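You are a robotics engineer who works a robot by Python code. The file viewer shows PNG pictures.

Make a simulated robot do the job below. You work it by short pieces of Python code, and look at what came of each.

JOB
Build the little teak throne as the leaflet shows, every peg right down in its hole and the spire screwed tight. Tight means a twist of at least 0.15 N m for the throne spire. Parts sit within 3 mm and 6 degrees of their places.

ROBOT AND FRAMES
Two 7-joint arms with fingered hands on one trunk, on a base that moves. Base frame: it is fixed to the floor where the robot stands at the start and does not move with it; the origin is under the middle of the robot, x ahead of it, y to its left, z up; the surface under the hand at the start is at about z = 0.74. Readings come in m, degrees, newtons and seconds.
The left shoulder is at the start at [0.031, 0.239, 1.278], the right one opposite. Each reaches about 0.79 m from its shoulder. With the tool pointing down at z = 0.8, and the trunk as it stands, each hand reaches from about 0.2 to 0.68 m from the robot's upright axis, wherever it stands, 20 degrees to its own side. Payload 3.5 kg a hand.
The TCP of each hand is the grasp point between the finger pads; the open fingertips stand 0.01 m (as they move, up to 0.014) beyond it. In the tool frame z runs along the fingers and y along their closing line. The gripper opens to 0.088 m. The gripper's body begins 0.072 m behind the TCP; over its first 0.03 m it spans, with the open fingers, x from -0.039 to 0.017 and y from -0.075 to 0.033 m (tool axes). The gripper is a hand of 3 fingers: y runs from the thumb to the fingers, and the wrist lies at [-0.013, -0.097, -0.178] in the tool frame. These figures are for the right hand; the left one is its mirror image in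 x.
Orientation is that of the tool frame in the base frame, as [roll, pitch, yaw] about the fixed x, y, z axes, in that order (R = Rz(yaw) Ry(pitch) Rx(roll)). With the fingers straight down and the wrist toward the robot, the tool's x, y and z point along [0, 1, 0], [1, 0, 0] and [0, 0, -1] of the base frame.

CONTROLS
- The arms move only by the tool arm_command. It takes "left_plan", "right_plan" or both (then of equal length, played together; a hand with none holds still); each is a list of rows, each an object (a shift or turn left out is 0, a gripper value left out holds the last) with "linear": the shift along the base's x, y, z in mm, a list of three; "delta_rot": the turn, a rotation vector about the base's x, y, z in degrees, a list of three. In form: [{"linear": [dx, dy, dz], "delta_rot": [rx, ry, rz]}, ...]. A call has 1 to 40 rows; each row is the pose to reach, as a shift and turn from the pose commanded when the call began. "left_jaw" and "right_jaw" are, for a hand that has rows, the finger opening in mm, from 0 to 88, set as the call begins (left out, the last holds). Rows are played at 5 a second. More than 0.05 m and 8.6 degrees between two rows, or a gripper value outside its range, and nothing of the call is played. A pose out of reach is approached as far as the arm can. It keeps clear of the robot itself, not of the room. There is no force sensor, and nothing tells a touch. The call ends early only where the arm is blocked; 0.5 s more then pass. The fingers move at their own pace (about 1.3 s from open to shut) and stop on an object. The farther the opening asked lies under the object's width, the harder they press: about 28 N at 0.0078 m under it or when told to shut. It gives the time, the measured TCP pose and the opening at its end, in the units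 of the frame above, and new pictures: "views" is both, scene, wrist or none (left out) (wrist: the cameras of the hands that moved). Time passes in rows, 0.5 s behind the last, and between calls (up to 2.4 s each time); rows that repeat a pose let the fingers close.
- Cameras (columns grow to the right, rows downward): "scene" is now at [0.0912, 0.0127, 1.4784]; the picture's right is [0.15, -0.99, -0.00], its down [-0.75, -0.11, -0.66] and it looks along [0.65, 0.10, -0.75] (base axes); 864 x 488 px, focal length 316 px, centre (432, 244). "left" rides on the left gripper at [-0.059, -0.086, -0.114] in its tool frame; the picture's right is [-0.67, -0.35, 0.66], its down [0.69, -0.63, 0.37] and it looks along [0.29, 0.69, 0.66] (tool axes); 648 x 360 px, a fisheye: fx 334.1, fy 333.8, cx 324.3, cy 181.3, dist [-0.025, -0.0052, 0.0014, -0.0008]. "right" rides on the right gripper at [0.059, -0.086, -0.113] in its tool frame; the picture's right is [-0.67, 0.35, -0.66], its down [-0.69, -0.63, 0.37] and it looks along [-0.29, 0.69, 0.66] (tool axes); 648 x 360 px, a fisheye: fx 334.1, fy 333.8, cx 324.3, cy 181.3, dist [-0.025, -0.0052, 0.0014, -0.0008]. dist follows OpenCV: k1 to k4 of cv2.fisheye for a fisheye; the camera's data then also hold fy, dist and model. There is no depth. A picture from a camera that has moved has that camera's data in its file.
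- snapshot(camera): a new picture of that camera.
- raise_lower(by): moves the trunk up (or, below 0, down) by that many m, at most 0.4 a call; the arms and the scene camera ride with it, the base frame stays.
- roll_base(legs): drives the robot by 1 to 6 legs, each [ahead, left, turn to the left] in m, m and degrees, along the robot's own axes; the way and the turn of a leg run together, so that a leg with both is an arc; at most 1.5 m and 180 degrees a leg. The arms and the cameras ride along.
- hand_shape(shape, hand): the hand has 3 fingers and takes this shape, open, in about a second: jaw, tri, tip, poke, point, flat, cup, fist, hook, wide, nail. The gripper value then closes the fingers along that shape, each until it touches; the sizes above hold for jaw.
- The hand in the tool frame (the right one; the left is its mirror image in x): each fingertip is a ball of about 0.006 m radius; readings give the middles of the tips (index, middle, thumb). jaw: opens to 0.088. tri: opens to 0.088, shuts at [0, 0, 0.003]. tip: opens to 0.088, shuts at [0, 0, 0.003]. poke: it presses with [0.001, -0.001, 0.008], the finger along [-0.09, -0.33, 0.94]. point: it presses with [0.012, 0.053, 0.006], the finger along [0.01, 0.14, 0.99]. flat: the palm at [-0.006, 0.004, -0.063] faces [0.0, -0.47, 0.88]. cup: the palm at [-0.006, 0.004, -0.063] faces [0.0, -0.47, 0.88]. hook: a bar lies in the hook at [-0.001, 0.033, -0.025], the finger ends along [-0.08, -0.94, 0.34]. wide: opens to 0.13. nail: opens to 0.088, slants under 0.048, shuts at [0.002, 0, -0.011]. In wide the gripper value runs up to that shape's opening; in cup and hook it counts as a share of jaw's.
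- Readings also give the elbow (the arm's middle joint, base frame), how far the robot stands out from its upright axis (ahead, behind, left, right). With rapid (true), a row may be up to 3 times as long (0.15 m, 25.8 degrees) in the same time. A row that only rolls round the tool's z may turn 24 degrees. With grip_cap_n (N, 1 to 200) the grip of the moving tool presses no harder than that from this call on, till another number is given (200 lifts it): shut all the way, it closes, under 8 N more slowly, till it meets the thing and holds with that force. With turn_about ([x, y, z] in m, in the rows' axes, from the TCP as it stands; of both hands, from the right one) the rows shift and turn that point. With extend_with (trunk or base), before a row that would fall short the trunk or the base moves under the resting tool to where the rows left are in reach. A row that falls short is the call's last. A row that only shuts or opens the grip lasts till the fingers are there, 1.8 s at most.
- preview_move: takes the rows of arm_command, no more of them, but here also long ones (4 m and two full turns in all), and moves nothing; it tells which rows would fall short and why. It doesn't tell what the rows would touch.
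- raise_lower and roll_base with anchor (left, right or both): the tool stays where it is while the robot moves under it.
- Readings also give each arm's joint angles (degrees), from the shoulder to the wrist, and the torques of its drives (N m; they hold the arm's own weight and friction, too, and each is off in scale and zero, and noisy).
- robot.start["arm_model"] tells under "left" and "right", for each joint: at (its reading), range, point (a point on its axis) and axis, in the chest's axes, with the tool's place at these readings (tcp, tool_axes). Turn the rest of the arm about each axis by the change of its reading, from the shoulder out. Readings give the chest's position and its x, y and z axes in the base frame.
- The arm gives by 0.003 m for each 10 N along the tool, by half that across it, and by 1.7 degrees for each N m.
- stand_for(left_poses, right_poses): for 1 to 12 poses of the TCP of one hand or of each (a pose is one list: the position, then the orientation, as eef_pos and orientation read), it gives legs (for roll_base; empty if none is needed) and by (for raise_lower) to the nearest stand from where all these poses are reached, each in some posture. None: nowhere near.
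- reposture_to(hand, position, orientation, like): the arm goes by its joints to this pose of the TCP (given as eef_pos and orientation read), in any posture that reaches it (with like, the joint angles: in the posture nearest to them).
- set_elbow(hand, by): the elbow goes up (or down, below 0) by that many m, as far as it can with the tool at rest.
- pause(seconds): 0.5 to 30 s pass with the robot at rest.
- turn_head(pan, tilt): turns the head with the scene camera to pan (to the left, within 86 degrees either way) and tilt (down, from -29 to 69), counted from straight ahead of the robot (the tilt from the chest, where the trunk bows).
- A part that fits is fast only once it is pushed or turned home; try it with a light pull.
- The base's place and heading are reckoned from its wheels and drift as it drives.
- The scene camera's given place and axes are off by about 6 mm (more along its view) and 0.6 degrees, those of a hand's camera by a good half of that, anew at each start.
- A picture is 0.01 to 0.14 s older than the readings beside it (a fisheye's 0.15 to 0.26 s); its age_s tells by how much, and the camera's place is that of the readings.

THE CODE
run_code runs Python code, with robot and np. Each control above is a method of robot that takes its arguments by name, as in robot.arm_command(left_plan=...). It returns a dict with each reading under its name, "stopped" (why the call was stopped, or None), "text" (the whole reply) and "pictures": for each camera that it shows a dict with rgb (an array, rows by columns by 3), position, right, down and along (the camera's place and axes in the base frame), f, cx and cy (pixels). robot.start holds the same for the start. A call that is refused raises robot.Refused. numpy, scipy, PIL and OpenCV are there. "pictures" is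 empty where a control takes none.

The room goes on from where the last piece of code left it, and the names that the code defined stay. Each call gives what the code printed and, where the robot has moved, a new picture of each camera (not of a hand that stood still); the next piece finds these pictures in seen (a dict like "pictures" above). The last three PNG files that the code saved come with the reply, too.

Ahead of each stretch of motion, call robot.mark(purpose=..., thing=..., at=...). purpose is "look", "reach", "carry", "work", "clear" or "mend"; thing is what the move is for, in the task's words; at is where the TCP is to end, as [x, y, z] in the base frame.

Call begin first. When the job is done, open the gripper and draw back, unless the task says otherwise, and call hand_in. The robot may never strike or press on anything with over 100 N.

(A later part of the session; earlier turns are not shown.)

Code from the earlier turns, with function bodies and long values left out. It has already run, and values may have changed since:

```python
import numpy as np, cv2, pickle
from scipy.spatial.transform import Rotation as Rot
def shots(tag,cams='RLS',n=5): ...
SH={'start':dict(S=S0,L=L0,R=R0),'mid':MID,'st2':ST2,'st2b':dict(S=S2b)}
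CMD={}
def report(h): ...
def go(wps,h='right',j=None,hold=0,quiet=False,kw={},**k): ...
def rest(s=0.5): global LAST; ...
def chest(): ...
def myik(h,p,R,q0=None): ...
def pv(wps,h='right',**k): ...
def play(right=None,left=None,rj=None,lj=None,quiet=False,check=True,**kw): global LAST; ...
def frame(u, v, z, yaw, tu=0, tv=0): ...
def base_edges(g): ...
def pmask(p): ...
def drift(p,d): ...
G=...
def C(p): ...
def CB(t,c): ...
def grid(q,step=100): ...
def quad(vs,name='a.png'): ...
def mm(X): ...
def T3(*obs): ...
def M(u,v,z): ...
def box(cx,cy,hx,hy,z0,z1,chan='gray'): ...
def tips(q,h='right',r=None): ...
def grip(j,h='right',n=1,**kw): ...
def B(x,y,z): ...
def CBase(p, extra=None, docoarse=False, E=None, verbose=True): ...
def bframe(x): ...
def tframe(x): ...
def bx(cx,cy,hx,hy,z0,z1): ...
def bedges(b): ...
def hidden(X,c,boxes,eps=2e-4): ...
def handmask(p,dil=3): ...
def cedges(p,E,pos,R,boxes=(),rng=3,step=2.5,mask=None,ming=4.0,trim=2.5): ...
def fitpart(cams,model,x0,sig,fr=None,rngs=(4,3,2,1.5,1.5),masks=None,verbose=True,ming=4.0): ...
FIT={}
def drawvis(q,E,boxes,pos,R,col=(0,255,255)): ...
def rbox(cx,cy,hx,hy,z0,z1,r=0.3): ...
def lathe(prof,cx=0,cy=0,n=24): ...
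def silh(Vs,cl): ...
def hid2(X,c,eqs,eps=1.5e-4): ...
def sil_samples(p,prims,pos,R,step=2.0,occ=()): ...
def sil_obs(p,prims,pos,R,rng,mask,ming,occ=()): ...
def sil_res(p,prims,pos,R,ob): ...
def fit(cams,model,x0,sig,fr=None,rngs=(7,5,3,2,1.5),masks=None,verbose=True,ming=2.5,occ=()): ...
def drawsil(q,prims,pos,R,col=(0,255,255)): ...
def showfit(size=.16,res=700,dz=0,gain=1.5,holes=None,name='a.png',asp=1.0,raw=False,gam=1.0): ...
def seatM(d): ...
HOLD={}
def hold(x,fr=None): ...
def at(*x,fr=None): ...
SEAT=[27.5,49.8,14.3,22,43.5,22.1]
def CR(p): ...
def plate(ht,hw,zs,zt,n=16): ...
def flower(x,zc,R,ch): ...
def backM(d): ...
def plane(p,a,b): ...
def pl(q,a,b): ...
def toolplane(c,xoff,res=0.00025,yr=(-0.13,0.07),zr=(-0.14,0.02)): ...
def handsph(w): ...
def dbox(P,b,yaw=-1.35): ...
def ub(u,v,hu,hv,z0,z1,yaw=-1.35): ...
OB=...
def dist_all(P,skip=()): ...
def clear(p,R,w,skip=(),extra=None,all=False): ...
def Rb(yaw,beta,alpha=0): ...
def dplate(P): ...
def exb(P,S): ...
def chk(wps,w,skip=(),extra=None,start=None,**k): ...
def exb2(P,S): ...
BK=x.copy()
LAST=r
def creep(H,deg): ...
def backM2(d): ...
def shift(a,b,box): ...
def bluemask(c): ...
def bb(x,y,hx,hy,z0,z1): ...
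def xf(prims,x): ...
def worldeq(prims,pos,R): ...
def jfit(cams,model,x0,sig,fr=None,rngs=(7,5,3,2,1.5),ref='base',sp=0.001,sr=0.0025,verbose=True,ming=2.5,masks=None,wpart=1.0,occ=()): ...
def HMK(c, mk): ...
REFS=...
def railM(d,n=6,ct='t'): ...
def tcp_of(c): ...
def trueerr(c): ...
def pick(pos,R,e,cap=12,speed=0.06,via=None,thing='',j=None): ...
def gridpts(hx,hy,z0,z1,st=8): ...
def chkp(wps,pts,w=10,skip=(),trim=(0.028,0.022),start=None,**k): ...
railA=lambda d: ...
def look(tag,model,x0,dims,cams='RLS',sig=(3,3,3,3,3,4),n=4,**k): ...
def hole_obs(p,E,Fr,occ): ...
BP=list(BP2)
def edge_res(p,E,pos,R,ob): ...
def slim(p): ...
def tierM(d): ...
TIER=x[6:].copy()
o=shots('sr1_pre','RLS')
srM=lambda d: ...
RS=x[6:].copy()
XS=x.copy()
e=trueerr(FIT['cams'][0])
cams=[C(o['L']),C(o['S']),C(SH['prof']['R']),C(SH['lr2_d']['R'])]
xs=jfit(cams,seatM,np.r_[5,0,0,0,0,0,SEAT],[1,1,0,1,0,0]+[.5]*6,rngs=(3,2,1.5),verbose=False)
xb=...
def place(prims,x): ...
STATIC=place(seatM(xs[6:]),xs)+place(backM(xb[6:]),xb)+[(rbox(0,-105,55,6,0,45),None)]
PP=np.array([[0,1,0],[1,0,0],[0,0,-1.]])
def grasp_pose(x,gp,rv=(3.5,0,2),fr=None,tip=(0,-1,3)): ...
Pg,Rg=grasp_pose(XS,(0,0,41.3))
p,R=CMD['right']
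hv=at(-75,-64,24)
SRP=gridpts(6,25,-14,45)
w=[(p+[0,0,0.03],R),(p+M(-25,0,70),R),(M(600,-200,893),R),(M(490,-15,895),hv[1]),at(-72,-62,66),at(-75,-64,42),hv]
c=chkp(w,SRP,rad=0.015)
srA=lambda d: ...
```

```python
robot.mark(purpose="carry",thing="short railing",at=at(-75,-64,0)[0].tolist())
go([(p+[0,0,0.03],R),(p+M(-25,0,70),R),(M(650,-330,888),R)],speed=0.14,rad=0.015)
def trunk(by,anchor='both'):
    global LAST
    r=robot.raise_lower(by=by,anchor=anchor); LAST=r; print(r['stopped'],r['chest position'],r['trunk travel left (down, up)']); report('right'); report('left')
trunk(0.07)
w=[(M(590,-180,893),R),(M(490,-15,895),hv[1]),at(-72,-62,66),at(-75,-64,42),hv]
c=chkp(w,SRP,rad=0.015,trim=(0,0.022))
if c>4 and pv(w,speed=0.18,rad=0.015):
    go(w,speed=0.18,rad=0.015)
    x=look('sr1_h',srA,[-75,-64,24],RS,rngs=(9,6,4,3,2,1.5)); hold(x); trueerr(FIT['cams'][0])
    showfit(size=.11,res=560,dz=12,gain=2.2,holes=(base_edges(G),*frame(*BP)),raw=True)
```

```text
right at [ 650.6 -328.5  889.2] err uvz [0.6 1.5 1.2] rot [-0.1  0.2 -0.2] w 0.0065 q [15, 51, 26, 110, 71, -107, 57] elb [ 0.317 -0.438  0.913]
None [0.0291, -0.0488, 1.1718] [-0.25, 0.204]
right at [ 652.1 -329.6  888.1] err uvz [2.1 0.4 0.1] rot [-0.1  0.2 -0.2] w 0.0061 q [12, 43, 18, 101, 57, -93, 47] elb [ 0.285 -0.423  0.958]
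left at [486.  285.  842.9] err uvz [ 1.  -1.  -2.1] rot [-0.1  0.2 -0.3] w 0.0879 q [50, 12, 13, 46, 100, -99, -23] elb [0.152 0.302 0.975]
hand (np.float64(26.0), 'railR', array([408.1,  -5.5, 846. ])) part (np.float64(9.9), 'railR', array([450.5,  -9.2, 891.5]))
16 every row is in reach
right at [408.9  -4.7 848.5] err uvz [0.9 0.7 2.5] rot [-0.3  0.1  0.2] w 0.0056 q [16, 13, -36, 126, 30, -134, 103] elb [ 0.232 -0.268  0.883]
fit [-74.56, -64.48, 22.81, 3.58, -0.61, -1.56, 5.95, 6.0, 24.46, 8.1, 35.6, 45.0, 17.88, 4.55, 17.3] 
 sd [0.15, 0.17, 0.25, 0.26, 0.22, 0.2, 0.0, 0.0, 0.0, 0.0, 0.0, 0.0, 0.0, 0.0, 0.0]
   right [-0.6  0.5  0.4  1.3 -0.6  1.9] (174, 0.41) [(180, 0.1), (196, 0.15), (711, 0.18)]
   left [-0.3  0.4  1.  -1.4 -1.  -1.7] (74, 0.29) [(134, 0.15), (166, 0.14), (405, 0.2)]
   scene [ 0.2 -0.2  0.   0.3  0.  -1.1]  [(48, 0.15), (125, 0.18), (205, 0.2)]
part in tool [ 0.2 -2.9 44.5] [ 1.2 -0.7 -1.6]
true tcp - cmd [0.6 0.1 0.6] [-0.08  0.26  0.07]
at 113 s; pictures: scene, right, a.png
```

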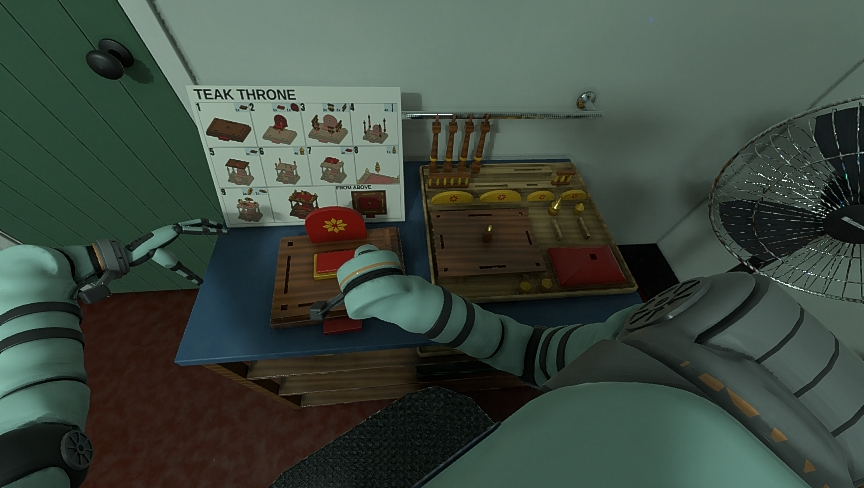

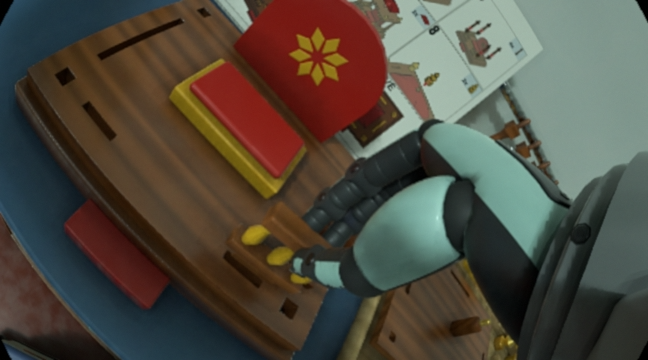

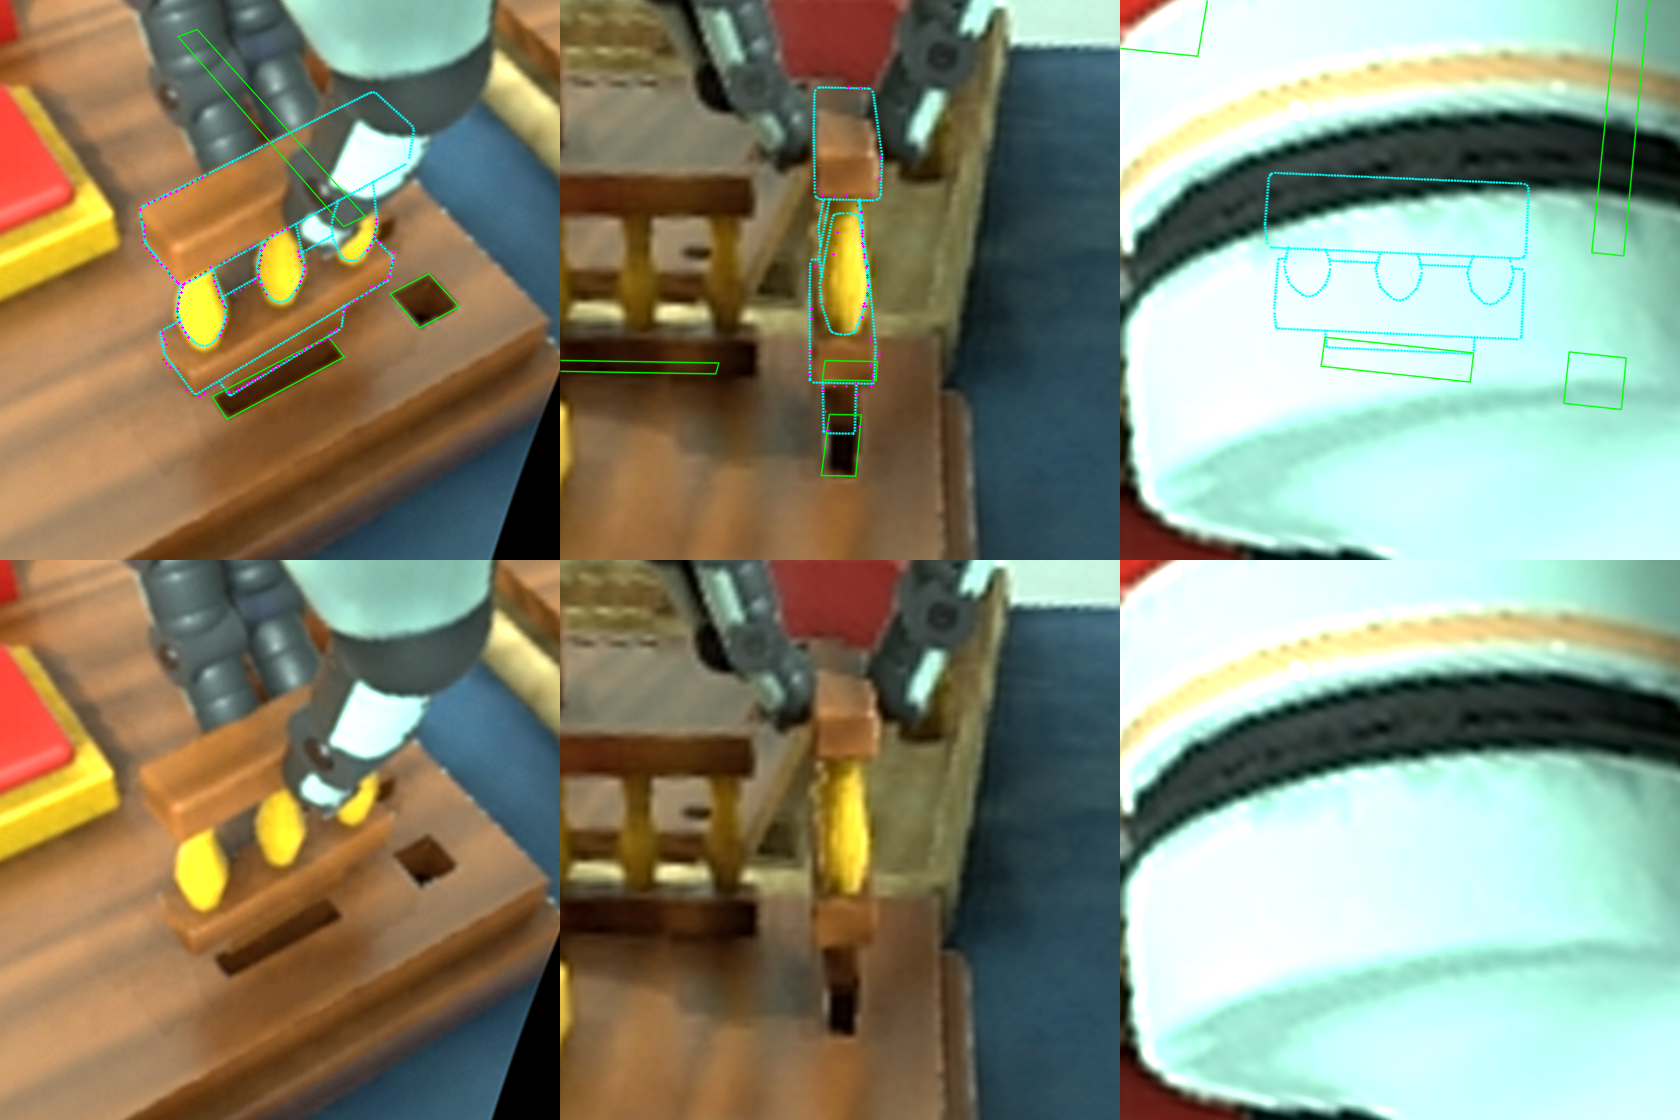

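```python
play(right=[at(-74.8,-64.2,22.3,1.8,-0.3,-0.8),at(-75,-64,21),at(-75,-64,19),at(-75,-64,17)])
x=look('sr1_h2',srA,[-75,-64,17],RS,cams='RL',rngs=(4,3,2,1.5)); hold(x); trueerr(FIT['cams'][0])
showfit(size=.08,res=700,dz=12,gain=2.2,holes=(base_edges(G),*frame(*BP)))
```

```text
right at [410.3  -5.2 840.5] err uvz [1.5 0.3 0.4] rot [-0.3 -0.   0. ] w 0.0056 q [16, 10, -34, 125, 29, -135, 104] elb [ 0.223 -0.26   0.88 ]
fit [-75.0, -63.41, 15.41, 0.96, 1.32, 3.27, 5.95, 6.0, 24.46, 8.1, 35.6, 45.0, 17.88, 4.55, 17.3] 
 sd [0.15, 0.16, 0.29, 0.3, 0.21, 0.18, 0.0, 0.0, 0.0, 0.0, 0.0, 0.0, 0.0, 0.0, 0.0]
   right [-0.8  0.2  0.2  2.6 -1.6  1.6] (180, 0.35) [(179, 0.08), (158, 0.14), (718, 0.18)]
   left [-0.3  0.2  1.  -1.7 -0.6 -0.9] (74, 0.5) [(130, 0.15), (148, 0.18), (409, 0.23)]
part in tool [ 0.8 -2.9 46.1] [ 4.5  0.6 -2.5]
true tcp - cmd [1.8 0.3 0.4] [-0.12  0.11  0.15]
at 115 s; pictures: scene, right, a.png
```

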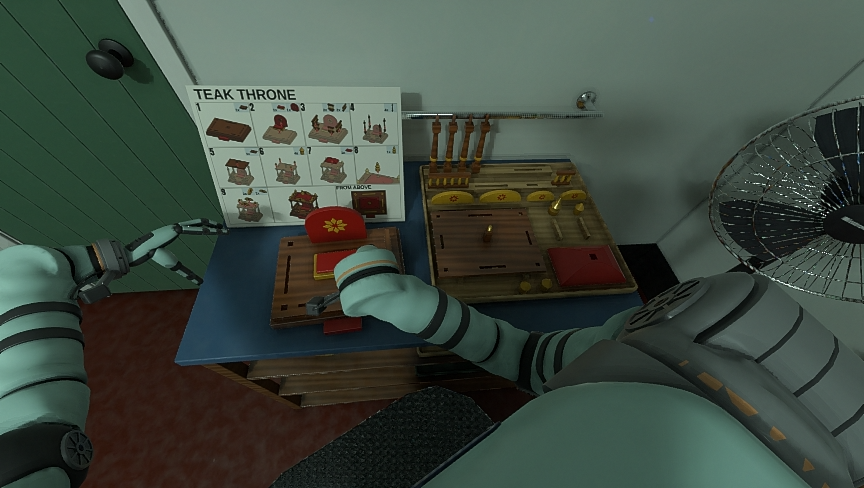

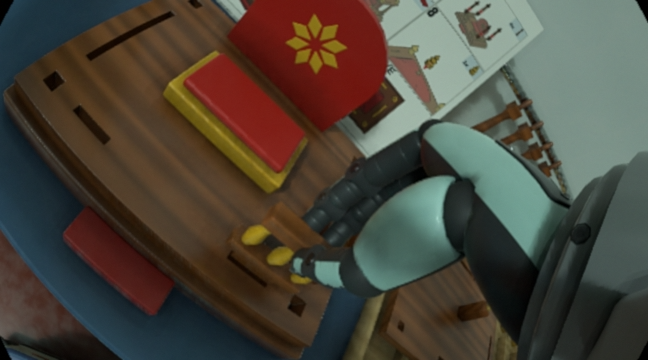

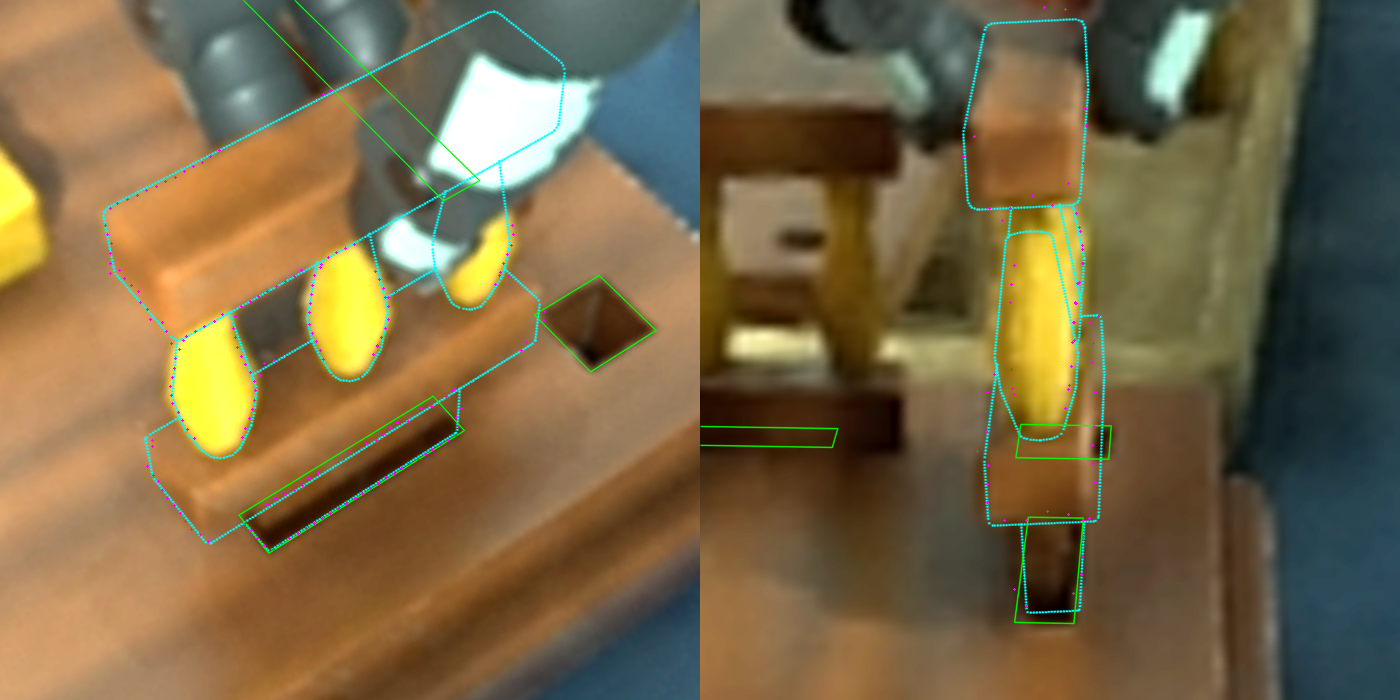

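```python
print(shift(SH['sr1_h']['R'],SH['sr1_h2']['R'],(240,222,296,270)))
for t,x0 in (('sr1_h',[-74.6,-64.5,22.8,3.5,0,-1]),('sr1_h2',[-75,-64,17,0,0,0])):
    for mg in (5,8):
        x=jfit([C(SH[t][c]) for c in 'RL'],srA,np.r_[x0,RS],[2,2,2,2,2,2]+[0]*9,sp=0.0015,sr=0.003,rngs=(3,2,1.5,1.5),ming=mg,verbose=False); print(t,mg,x[:6].round(2),[len(o_) for o_ in FIT['obs']])
showfit(size=.08,res=700,dz=12,gain=1.8,holes=(base_edges(G),*frame(*BP)),raw=True)
```

```text
[0.29 0.14]
sr1_h 5 [-74.54 -64.64  22.73   3.42  -1.25  -1.43] [153, 66]
sr1_h 8 [-74.61 -64.34  23.06   3.22  -0.35  -1.7 ] [73, 46]
sr1_h2 5 [-74.88 -63.49  15.11   0.86   1.36   3.34] [159, 57]
sr1_h2 8 [-75.02 -63.44  15.29   0.78   1.31   3.38] [71, 41]
at 115 s; pictures: a.png
```

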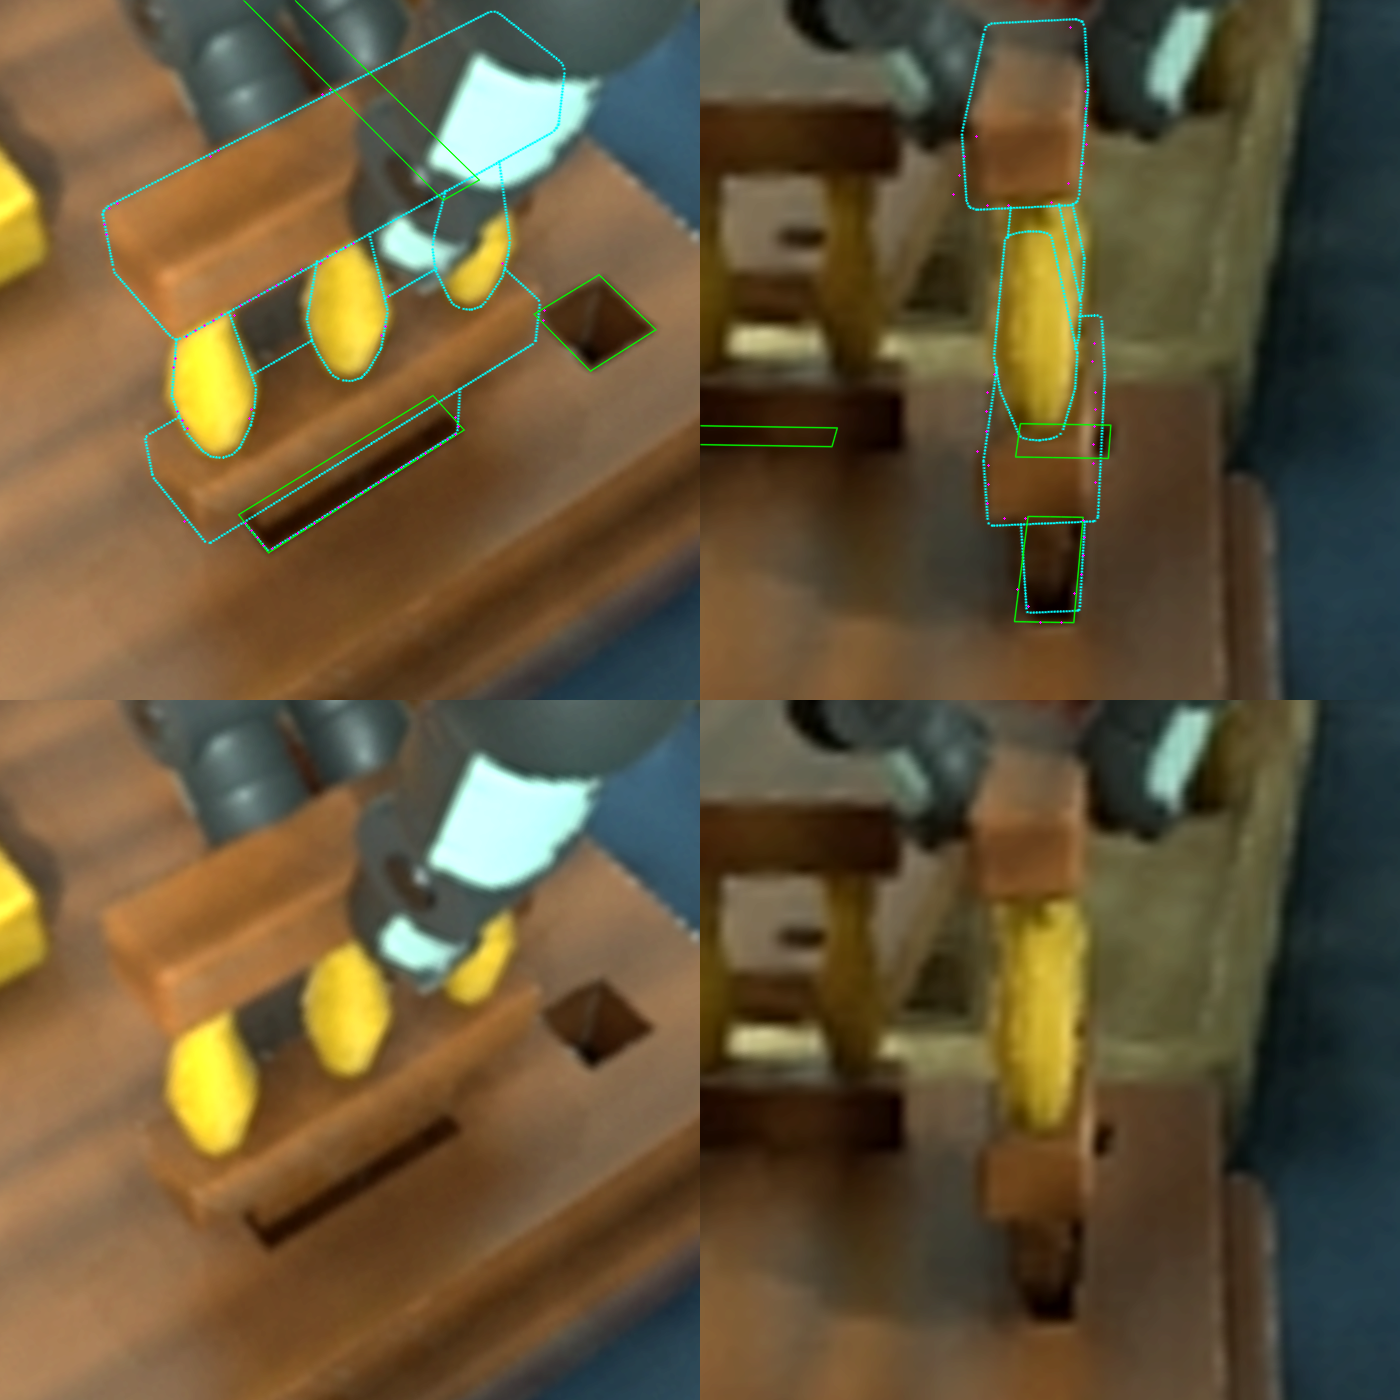

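```python
srA=lambda d: railM(d,3,'a')+[(rbox(0,0,3,15,-14.3,0.01),None)]
railA=lambda d: railM(d,6,'a')+[(rbox(0,0,3,44.8,-14.3,0.01),None)]
for t,x0 in (('sr1_h',[-74.6,-64.5,22.8,3.5,0,-1]),('sr1_h2',[-75,-64,17,0,0,0])):
    for mg in (3,5):
        x=jfit([C(SH[t][c]) for c in 'RL'],srA,np.r_[x0,RS],[2,2,2,2,2,2]+[0]*9,sp=0.0015,sr=0.003,rngs=(3,2,1.5,1.5),ming=mg,verbose=False); print(t,mg,x[:6].round(2),[len(o_) for o_ in FIT['obs']])
showfit(size=.08,res=700,dz=12,gain=1.8,holes=(base_edges(G),*frame(*BP)))
```

```text
sr1_h 3 [-74.84 -64.59  22.41   4.11  -0.73  -0.46] [148, 69]
sr1_h 5 [-74.83 -64.69  22.44   3.76  -1.19  -0.47] [126, 57]
sr1_h2 3 [-74.21 -63.74  16.65   0.89   0.28   0.83] [151, 70]
sr1_h2 5 [-74.   -63.97  16.42   0.56   0.08   0.78] [131, 51]
at 115 s; pictures: a.png
```

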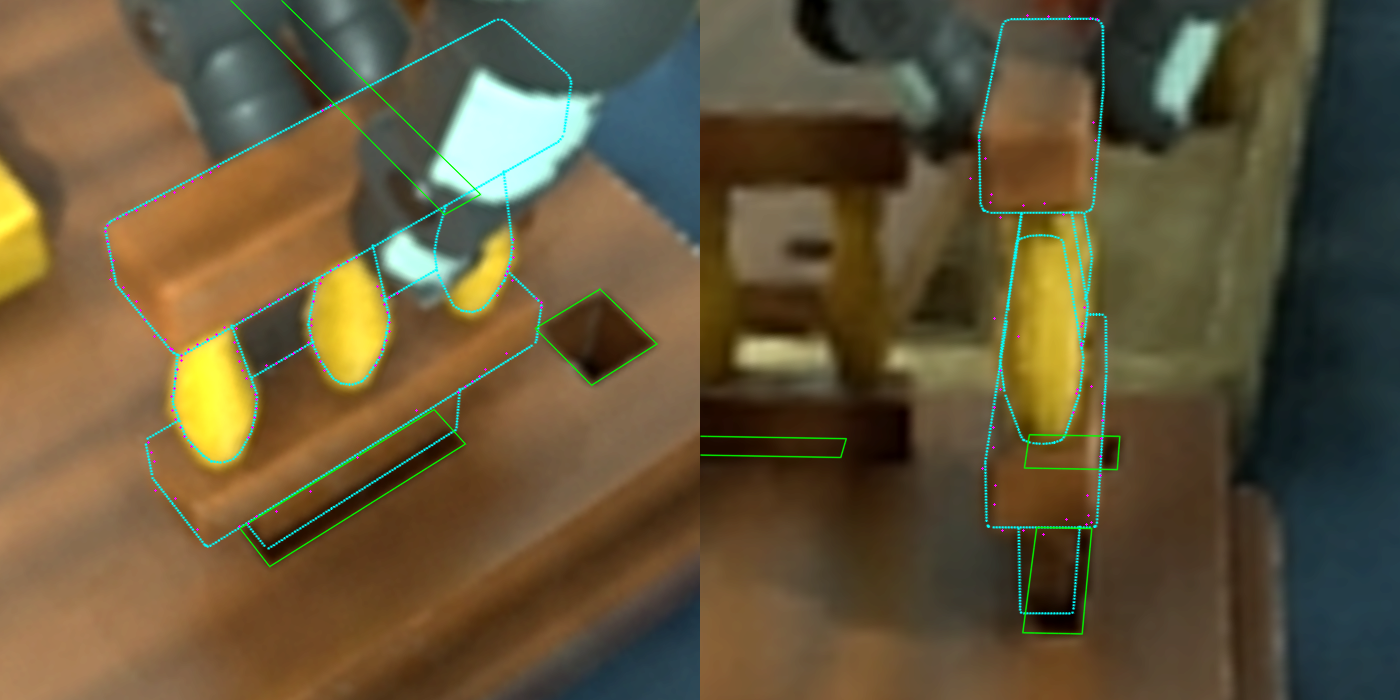

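```python
x[:6]=[-74.15,-63.85,16.55,0.7,0.2,0.8]; hold(x)
play(right=[at(-74.9,-64,16,0.2,0,0.3),at(-74.9,-64,14.6,0.2,0,0.3),at(-74.9,-64,13,0.2,0,0.3),at(-74.9,-64,11.3,0.2,0,0.3)])
x=look('sr1_i',srA,[-75,-64,12.5],RS,cams='RL',rngs=(5,3,2,1.5),ming=4); hold(x); print(shift(SH['sr1_h2']['R'],SH['sr1_i']['R'],(240,222,296,270)))
showfit(size=.08,res=500,dz=12,gain=1.8,holes=(base_edges(G),*frame(*BP)))
```

```text
part in tool [ 0.4 -2.  45. ] [ 2.  -0.5 -2.3]
right at [408.7  -4.7 837.7] err uvz [1.  0.8 2.8] rot [-0.2 -0.  -0.3] w 0.0056 q [15, 10, -35, 124, 28, -134, 105] elb [ 0.222 -0.261  0.875]
fit [-75.67, -63.31, 12.49, -1.49, -0.11, 0.91, 5.95, 6.0, 24.46, 8.1, 35.6, 45.0, 17.88, 4.55, 17.3] 
 sd [0.17, 0.18, 0.27, 0.27, 0.24, 0.25, 0.0, 0.0, 0.0, 0.0, 0.0, 0.0, 0.0, 0.0, 0.0]
   right [ 0.3 -0.3  0.4  2.9  0.1  1. ] (154, 0.34) [(161, 0.07), (160, 0.14), (699, 0.19)]
   left [-0.6  0.4  1.1 -1.5  0.  -2. ] (65, 0.49) [(130, 0.16), (178, 0.15), (392, 0.21)]
part in tool [ 1.  -2.8 43.8] [ 2.6 -0.6 -0.6]
[-0.83 -0.41]
at 117 s; pictures: scene, right, a.png
```

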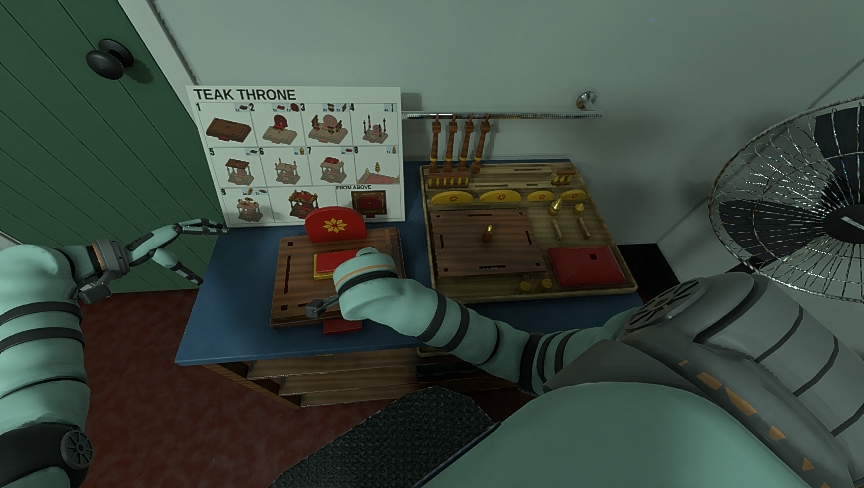

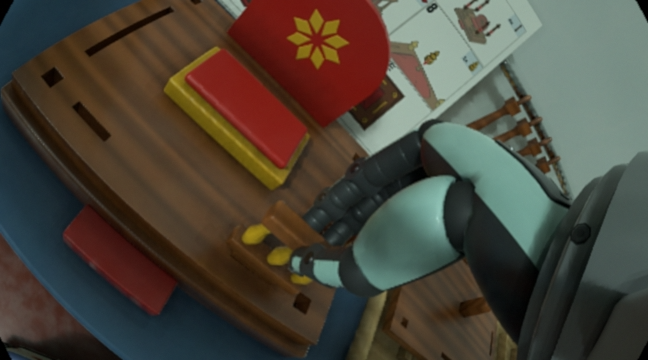

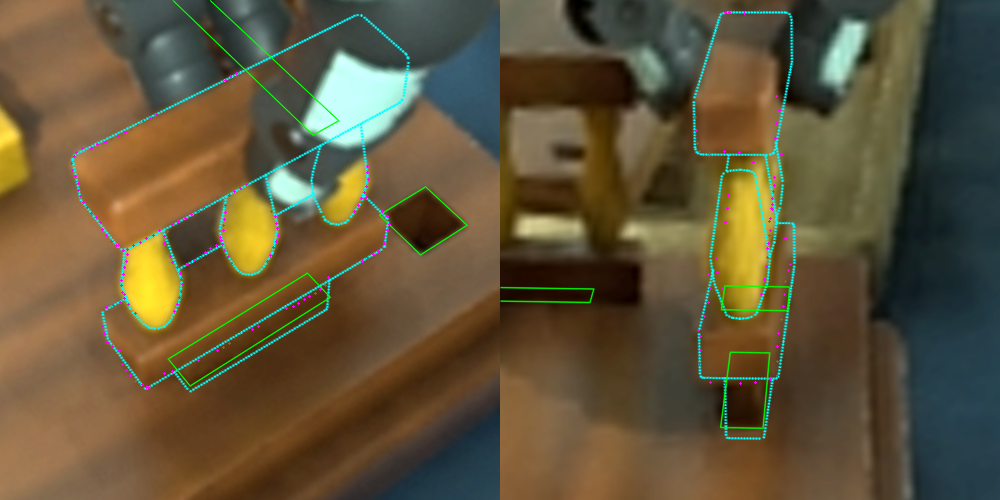

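```python
play(right=[at(-75.1,-63.8,12,-0.4,0,0.4),at(-75.1,-63.9,10.5,-0.2,0,0.4),at(-75.1,-63.9,8.5,-0.2,0,0.4)])
x=look('sr1_i2',srA,[-75,-64,9],RS,cams='RL',rngs=(5,3,2,1.5),ming=4); hold(x); print(shift(SH['sr1_i']['R'],SH['sr1_i2']['R'],(240,222,296,270)))
```

```text
right at [409.   -6.4 831.2] err uvz [ 1.1 -0.2  0.3] rot [-0.  -0.  -0.3] w 0.0056 q [16, 13, -37, 124, 28, -132, 106] elb [ 0.229 -0.271  0.881]
fit [-75.24, -64.24, 6.96, -0.69, 0.11, -0.22, 5.95, 6.0, 24.46, 8.1, 35.6, 45.0, 17.88, 4.55, 17.3] 
 sd [0.16, 0.18, 0.27, 0.28, 0.23, 0.23, 0.0, 0.0, 0.0, 0.0, 0.0, 0.0, 0.0, 0.0, 0.0]
   right [-1.3  1.5  0.7  1.2 -0.7  0.9] (158, 0.26) [(160, 0.07), (162, 0.16), (696, 0.17)]
   left [-0.4  0.3  1.  -1.6 -0.7 -1.7] (57, 0.33) [(128, 0.15), (188, 0.15), (391, 0.21)]
part in tool [ 0.7 -3.  45.3] [ 2.  -0.5 -0.1]
[-0.03 -0.43]
at 118 s; pictures: scene, right
```

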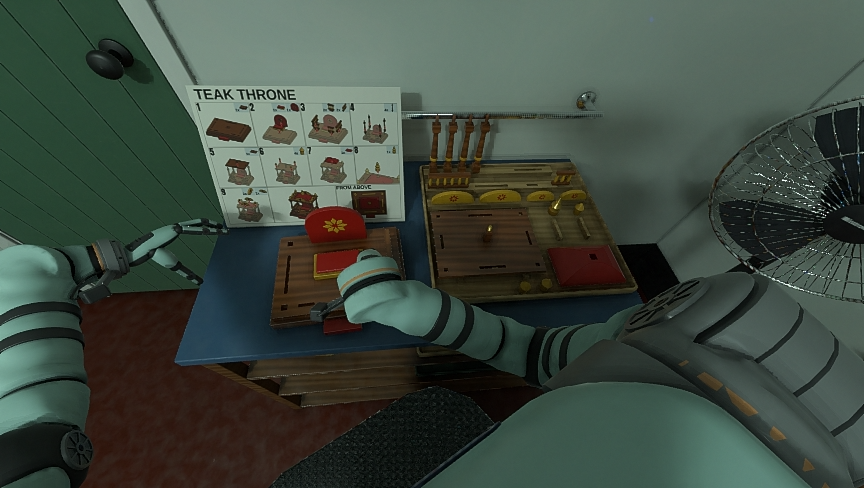

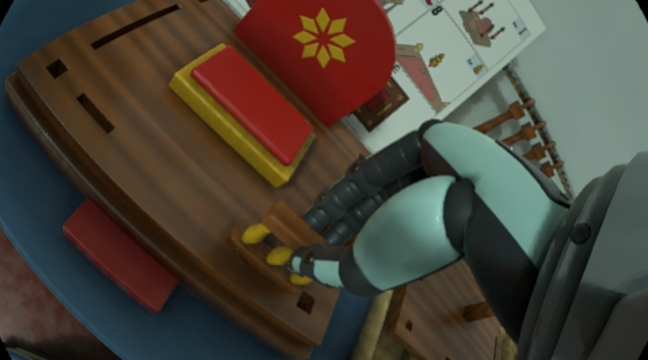

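```python
robot.mark(purpose="work",thing="short railing",at=at(-75,-64,0)[0].tolist())
go([at(-75.1,-64,-2,-0.3)],speed=0.02,n=3)
x=look('sr1_d',srA,[-75,-64,0],RS,cams='RL',rngs=(4,3,2,1.5),ming=4)
def release(thing,j=26,up=0.001,n=2):
    robot.mark(purpose="clear",thing=thing,at=(CMD['right'][0]+[0,0,0.04]).tolist())
    play(right=[(CMD['right'][0]+[0,0,up],CMD['right'][1])]*n,rj=j,check=False,quiet=True)
if x[2]<1.2:
    release('short railing'); OB['railFR']=bb(-75,-64,6,25,0,45); STATIC+=[(rbox(-75,-64,6,25,0,45),None)]
    p,R=CMD['right']; Rg=grasp_pose(XS,(0,0,41))[1]
    w=[(p+[0,0,0.028],R),(M(500,-60,865),Rg),(M(650,-380,862),Rg),(M(708.5,-520,838),Rg)]
    chk(w,24,skip=('railFR',),rad=0.015)
    if pv(w+[(M(708.5,-520,807),Rg)],speed=0.2,rad=0.015):
        robot.mark(purpose="reach",thing="short railing",at=M(709,-520,808).tolist())
        go(w,speed=0.2,rad=0.015); rest(); o=shots('sr2_pre','RS')
        cams=[C(o['R']),C(SH['sr1_pre']['R']),C(o['S']),C(SH['back_up2']['R'])][:3]
        x=jfit(cams,srM,np.r_[709.2,-520.6,763.4,-1.4,0,0,RS],[3,3,0.4,1,.3,2]+[0]*9,fr=tframe,ref='roof',rngs=(7,5,3,2,1.5)); XS2=x.copy(); e=trueerr(FIT['cams'][0])
        showfit(size=.1,res=500,dz=24,gain=2.2)
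```

```text
right at [409.6  -6.2 825.4] err uvz [ 1.4 -0.4  3.5] rot [-0.4 -0.2 -0.2] w 0.0056 q [16, 14, -38, 123, 28, -130, 106] elb [ 0.233 -0.273  0.88 ]
fit [-74.91, -64.36, 0.66, -0.56, -0.4, 1.13, 5.95, 6.0, 24.46, 8.1, 35.6, 45.0, 17.88, 4.55, 17.3] 
 sd [0.18, 0.2, 0.28, 0.29, 0.28, 0.26, 0.0, 0.0, 0.0, 0.0, 0.0, 0.0, 0.0, 0.0, 0.0]
   right [ 0.   0.1  2.1  0.4 -1.   2.3] (134, 0.29) [(145, 0.08), (161, 0.14), (696, 0.17)]
   left [-0.4  0.5  1.2 -1.4 -0.3 -2.2] (59, 0.35) [(128, 0.15), (183, 0.15), (393, 0.21)]
min clear 17.7 railR at [408.2  -5.8 824.1]
19 every row is in reach
right at [ 709.3 -518.3  840.1] err uvz [0.8 1.7 2.1] rot [-0.2  0.3 -0.1] w 0.0232 q [17, 61, 11, 51, 78, -57, 2] elb [ 0.322 -0.465  1.038]
fit [709.44, -521.04, 763.26, -1.52, -0.34, -0.78, 5.95, 6.0, 24.46, 8.1, 35.6, 45.0, 17.88, 4.55, 17.3] 
 sd [0.45, 0.51, 0.35, 0.23, 0.19, 0.22, 0.0, 0.0, 0.0, 0.0, 0.0, 0.0, 0.0, 0.0, 0.0]
   right [ 0.3  0.7 -1.2 -0.6 -0.6  0.1] (185, 0.27) []
   right [ 0.6  0.5 -0.8 -0.2 -0.1 -0.8] (103, 0.3) [(19, 0.16)]
   scene [ 0.1 -0.  -0.1 -0.3  0.  -1.1] (49, 0.15) [(74, 0.17)]
true tcp - cmd [1.3 0.1 1.6] [ 0.06  0.35 -0.02]
at 126 s; pictures: scene, right, a.png
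```

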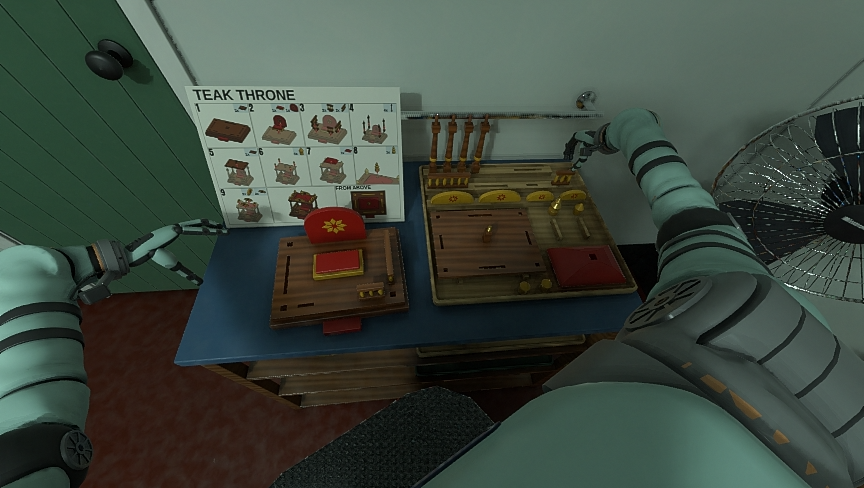

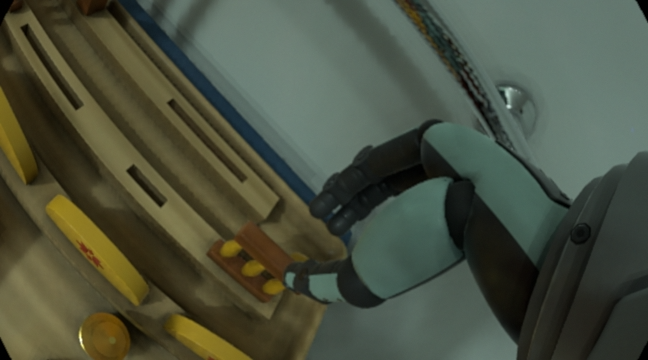

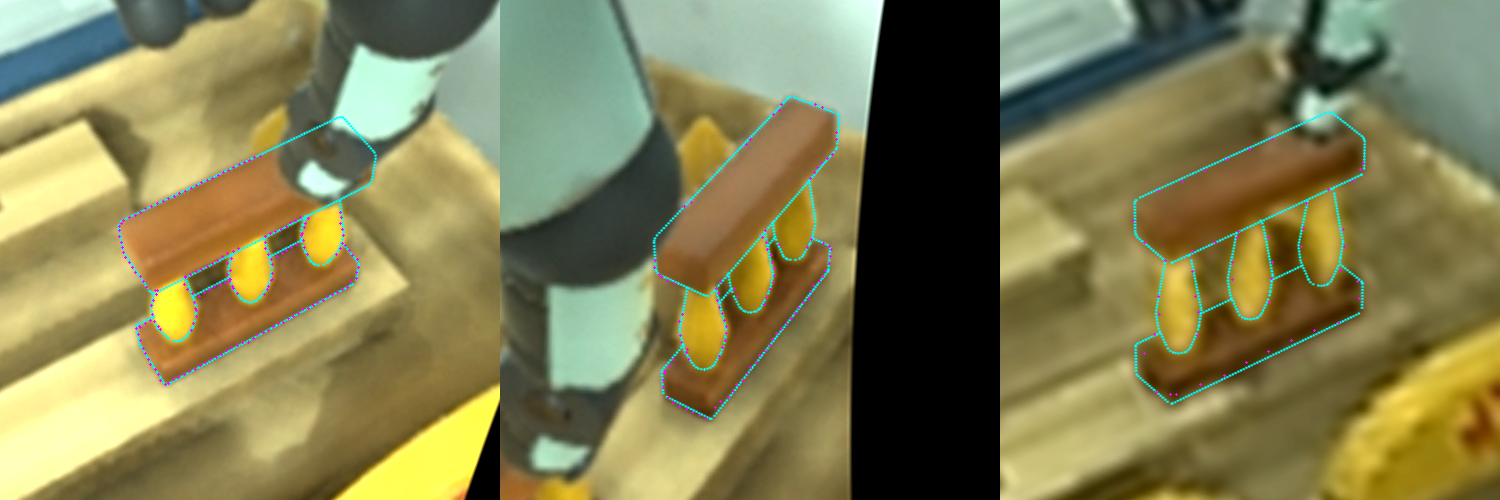

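```python
Pg,Rg=grasp_pose(XS2,(0,0,41.3),rv=(2.3,0,0))
pick(Pg,Rg,e,via=(Pg-e+[0,0,0.015],Rg),thing='short railing')
hold(XS2,tframe); HOLD['p']=np.array([0.7,-2.5,44.8])/1000; del OB['srail2']; OB['fin4']=ub(744,-555,10,10,750,785)
p,R=CMD['right']; hv=at(-75,64,24)
w=[(p+[0,0,0.03],R),(p+M(-25,5,70),R),(M(590,-200,893),R),(M(470,0,895),hv[1]),at(-70,58,66),at(-75,64,42),hv]
c=chkp(w,SRP,rad=0.015)
if c>4 and pv(w,speed=0.18,rad=0.015):
    robot.mark(purpose="carry",thing="short railing",at=at(-75,64,0)[0].tolist())
    go(w,speed=0.18,rad=0.015)
    x=look('sr2_h',srA,[-75,64,24],RS,cams='RL',rngs=(7,5,3,2,1.5),ming=4); hold(x); trueerr(FIT['cams'][0])
    showfit(size=.09,res=700,dz=12,gain=1.8,holes=(base_edges(G),*frame(*BP)))
```

```text
right at [ 710.5 -520.5  806.5] err uvz [1.5 0.7 0.5] rot [0.  0.2 0. ] w 0.0065 q [21, 59, 10, 44, 76, -53, -1] elb [ 0.335 -0.447  1.032]
[[0.0043, 0.0104, 0.0023], [-0.0084, 0.0101, 0.0033], [0.0002, -0.0101, 0.0034]]
part in tool [ 0.2 -1.3 42.7] [ 1.5 -0.3 -0. ]
hand (np.float64(21.8), 'fin4', array([ 709. , -521.2,  806.9])) part (np.float64(10.2), 'railR', array([511.8, -69.6, 894.3]))
25 every row is in reach
right at [403.4 123.2 850. ] err uvz [1.3 1.1 2.6] rot [-0.2  0.3 -0.1] w 0.0061 q [39, 5, -48, 102, 45, -142, 130] elb [ 0.3   -0.165  0.927]
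fit [-73.37, 64.64, 26.45, 0.18, 0.66, 1.31, 5.95, 6.0, 24.46, 8.1, 35.6, 45.0, 17.88, 4.55, 17.3] 
 sd [0.13, 0.17, 0.19, 0.23, 0.22, 0.22, 0.0, 0.0, 0.0, 0.0, 0.0, 0.0, 0.0, 0.0, 0.0]
   right [-0.5  0.4  1.2 -0.2  0.1 -0.1] (145, 0.34) [(146, 0.12), (175, 0.08), (121, 0.16)]
   left [-0.6  0.9  0.5 -2.  -1.3 -1.4] (102, 0.31) [(122, 0.14), (177, 0.16), (372, 0.24)]
part in tool [ 1.4 -0.8 42.4] [ 2.8  0.3 -0.2]
true tcp - cmd [0.9 1.4 2. ] [-0.12  0.49 -0.15]
at 134 s; pictures: scene, right, a.png
```

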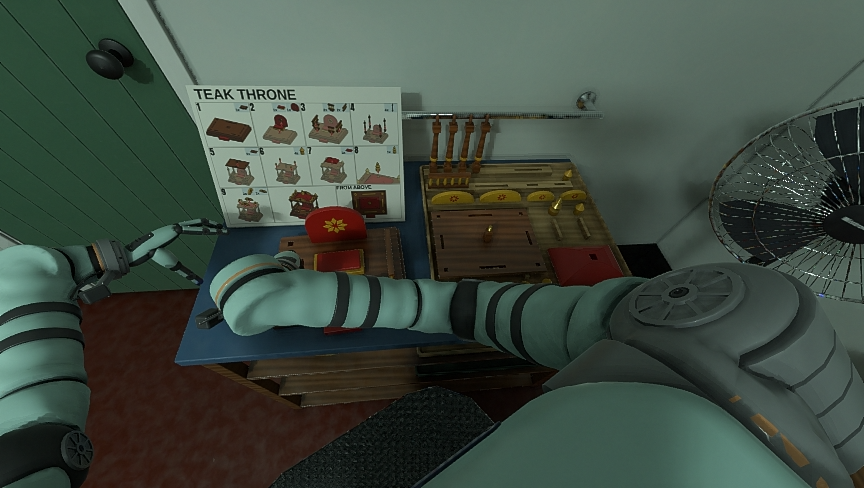

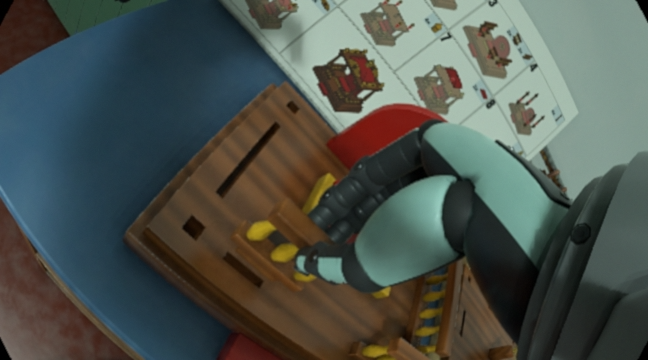

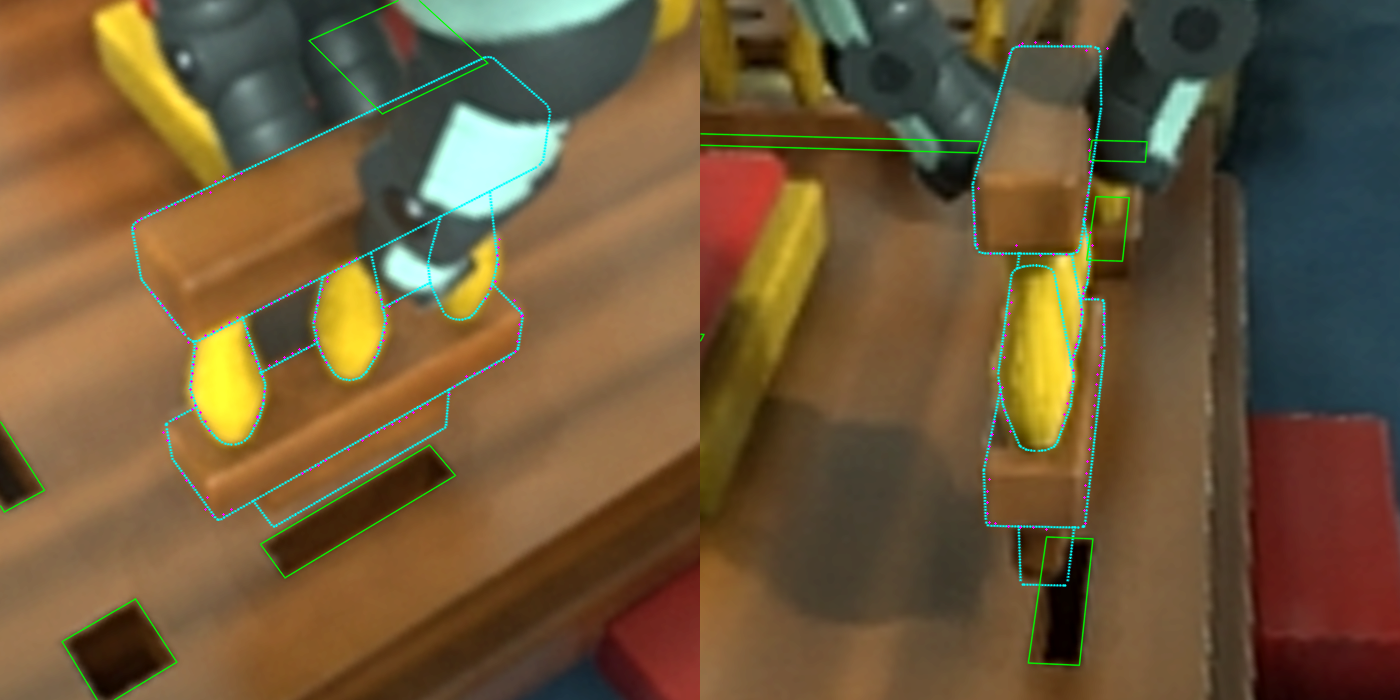

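```python
def lerp(a,b,t): return [u+(v-u)*t for u,v in zip(a,b)]
def tipoff(x,tg,tab):
    p,R=bframe(x); q,Rq=bframe(tg); return (frame(*BP)[1].T@(p+R@[0,0,-tab/1000]-q)*1000)
def insert(tag,model,dims,tg,x,tab,thing,cams='RL',press=2.0,gap=2.3,first=True,**k):
    tg=list(tg)+[0]*(6-len(tg)); k.setdefault('ming',4); Z=lambda z: tg[:2]+[tg[2]+z]+tg[3:]
    if first:
        hold(x); z0=x[2]-tg[2]; z1=tab+gap
        play(right=[at(*lerp(x[:6],Z(z0-0.15*(z0-z1)),0.6)),at(*Z(z0-0.35*(z0-z1))),at(*Z(z0-0.72*(z0-z1))),at(*Z(z1))],quiet=True)
        x=look(tag+'_h2',model,Z(z1),dims,cams=cams,rngs=(4,3,2,1.5),verbose=False,**k); e=tipoff(x,tg,tab); print('over',x[:6].round(2),'tip',e.round(2))
        if np.abs(e[:2]).max()>1.3: return False,x
    hold(x); z0=x[2]-tg[2]
    play(right=[at(*Z(z0-0.6)),at(*Z(min(z0-1.5,tab+0.5))),at(*Z(tab-1.5)),at(*Z(tab-3.5))],quiet=True)
    x=look(tag+'_i',model,Z(tab-2.5),dims,cams=cams,rngs=(5,3,2,1.5),verbose=False,**k); e=tipoff(x,tg,tab); print('enter',x[:6].round(2),'tip',e.round(2))
    if e[2]>-1.4: return False,x
    hold(x); robot.mark(purpose="work",thing=thing,at=at(*tg)[0].tolist())
    go([at(*Z(-press))],speed=0.02,n=4)
    x=look(tag+'_d',model,Z(0.3),dims,cams=cams,rngs=(5,3,2,1.5),verbose=False,**k); print('down',x[:6].round(2))
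    return abs(x[2]-tg[2])<1.3,x
ok,x=insert('sr2',srA,RS,[-75,64,0],x,14.3,'short railing'); print(ok)
showfit(size=.09,res=600,dz=15,gain=1.8,holes=(base_edges(G),*frame(*BP)))
```

```text
part in tool [ 1.4 -0.8 42.4] [ 2.8  0.3 -0.2]
over [-74.73  63.03  15.27   0.92  -0.43   0.64] tip [ 0.12 -1.08  0.97]
part in tool [ 0.4 -0.6 43.7] [ 3.5 -0.1 -1.1]
enter [-73.72  64.12  11.06   2.92  -1.58  -0.77] tip [ 1.49 -0.27 -3.23]
part in tool [ 0.5  0.7 43.6] [ 2.7 -1.6 -4.1]
right at [398.9 121.3 824.7] err uvz [ 0.9 -0.   4.7] rot [ 0.   0.  -0.2] w 0.0068 q [38, 5, -51, 100, 40, -138, 133] elb [ 0.294 -0.172  0.919]
down [-74.98  63.39   1.2   -0.98  -1.15  -1.7 ]
True
at 140 s; pictures: scene, right, a.png
```

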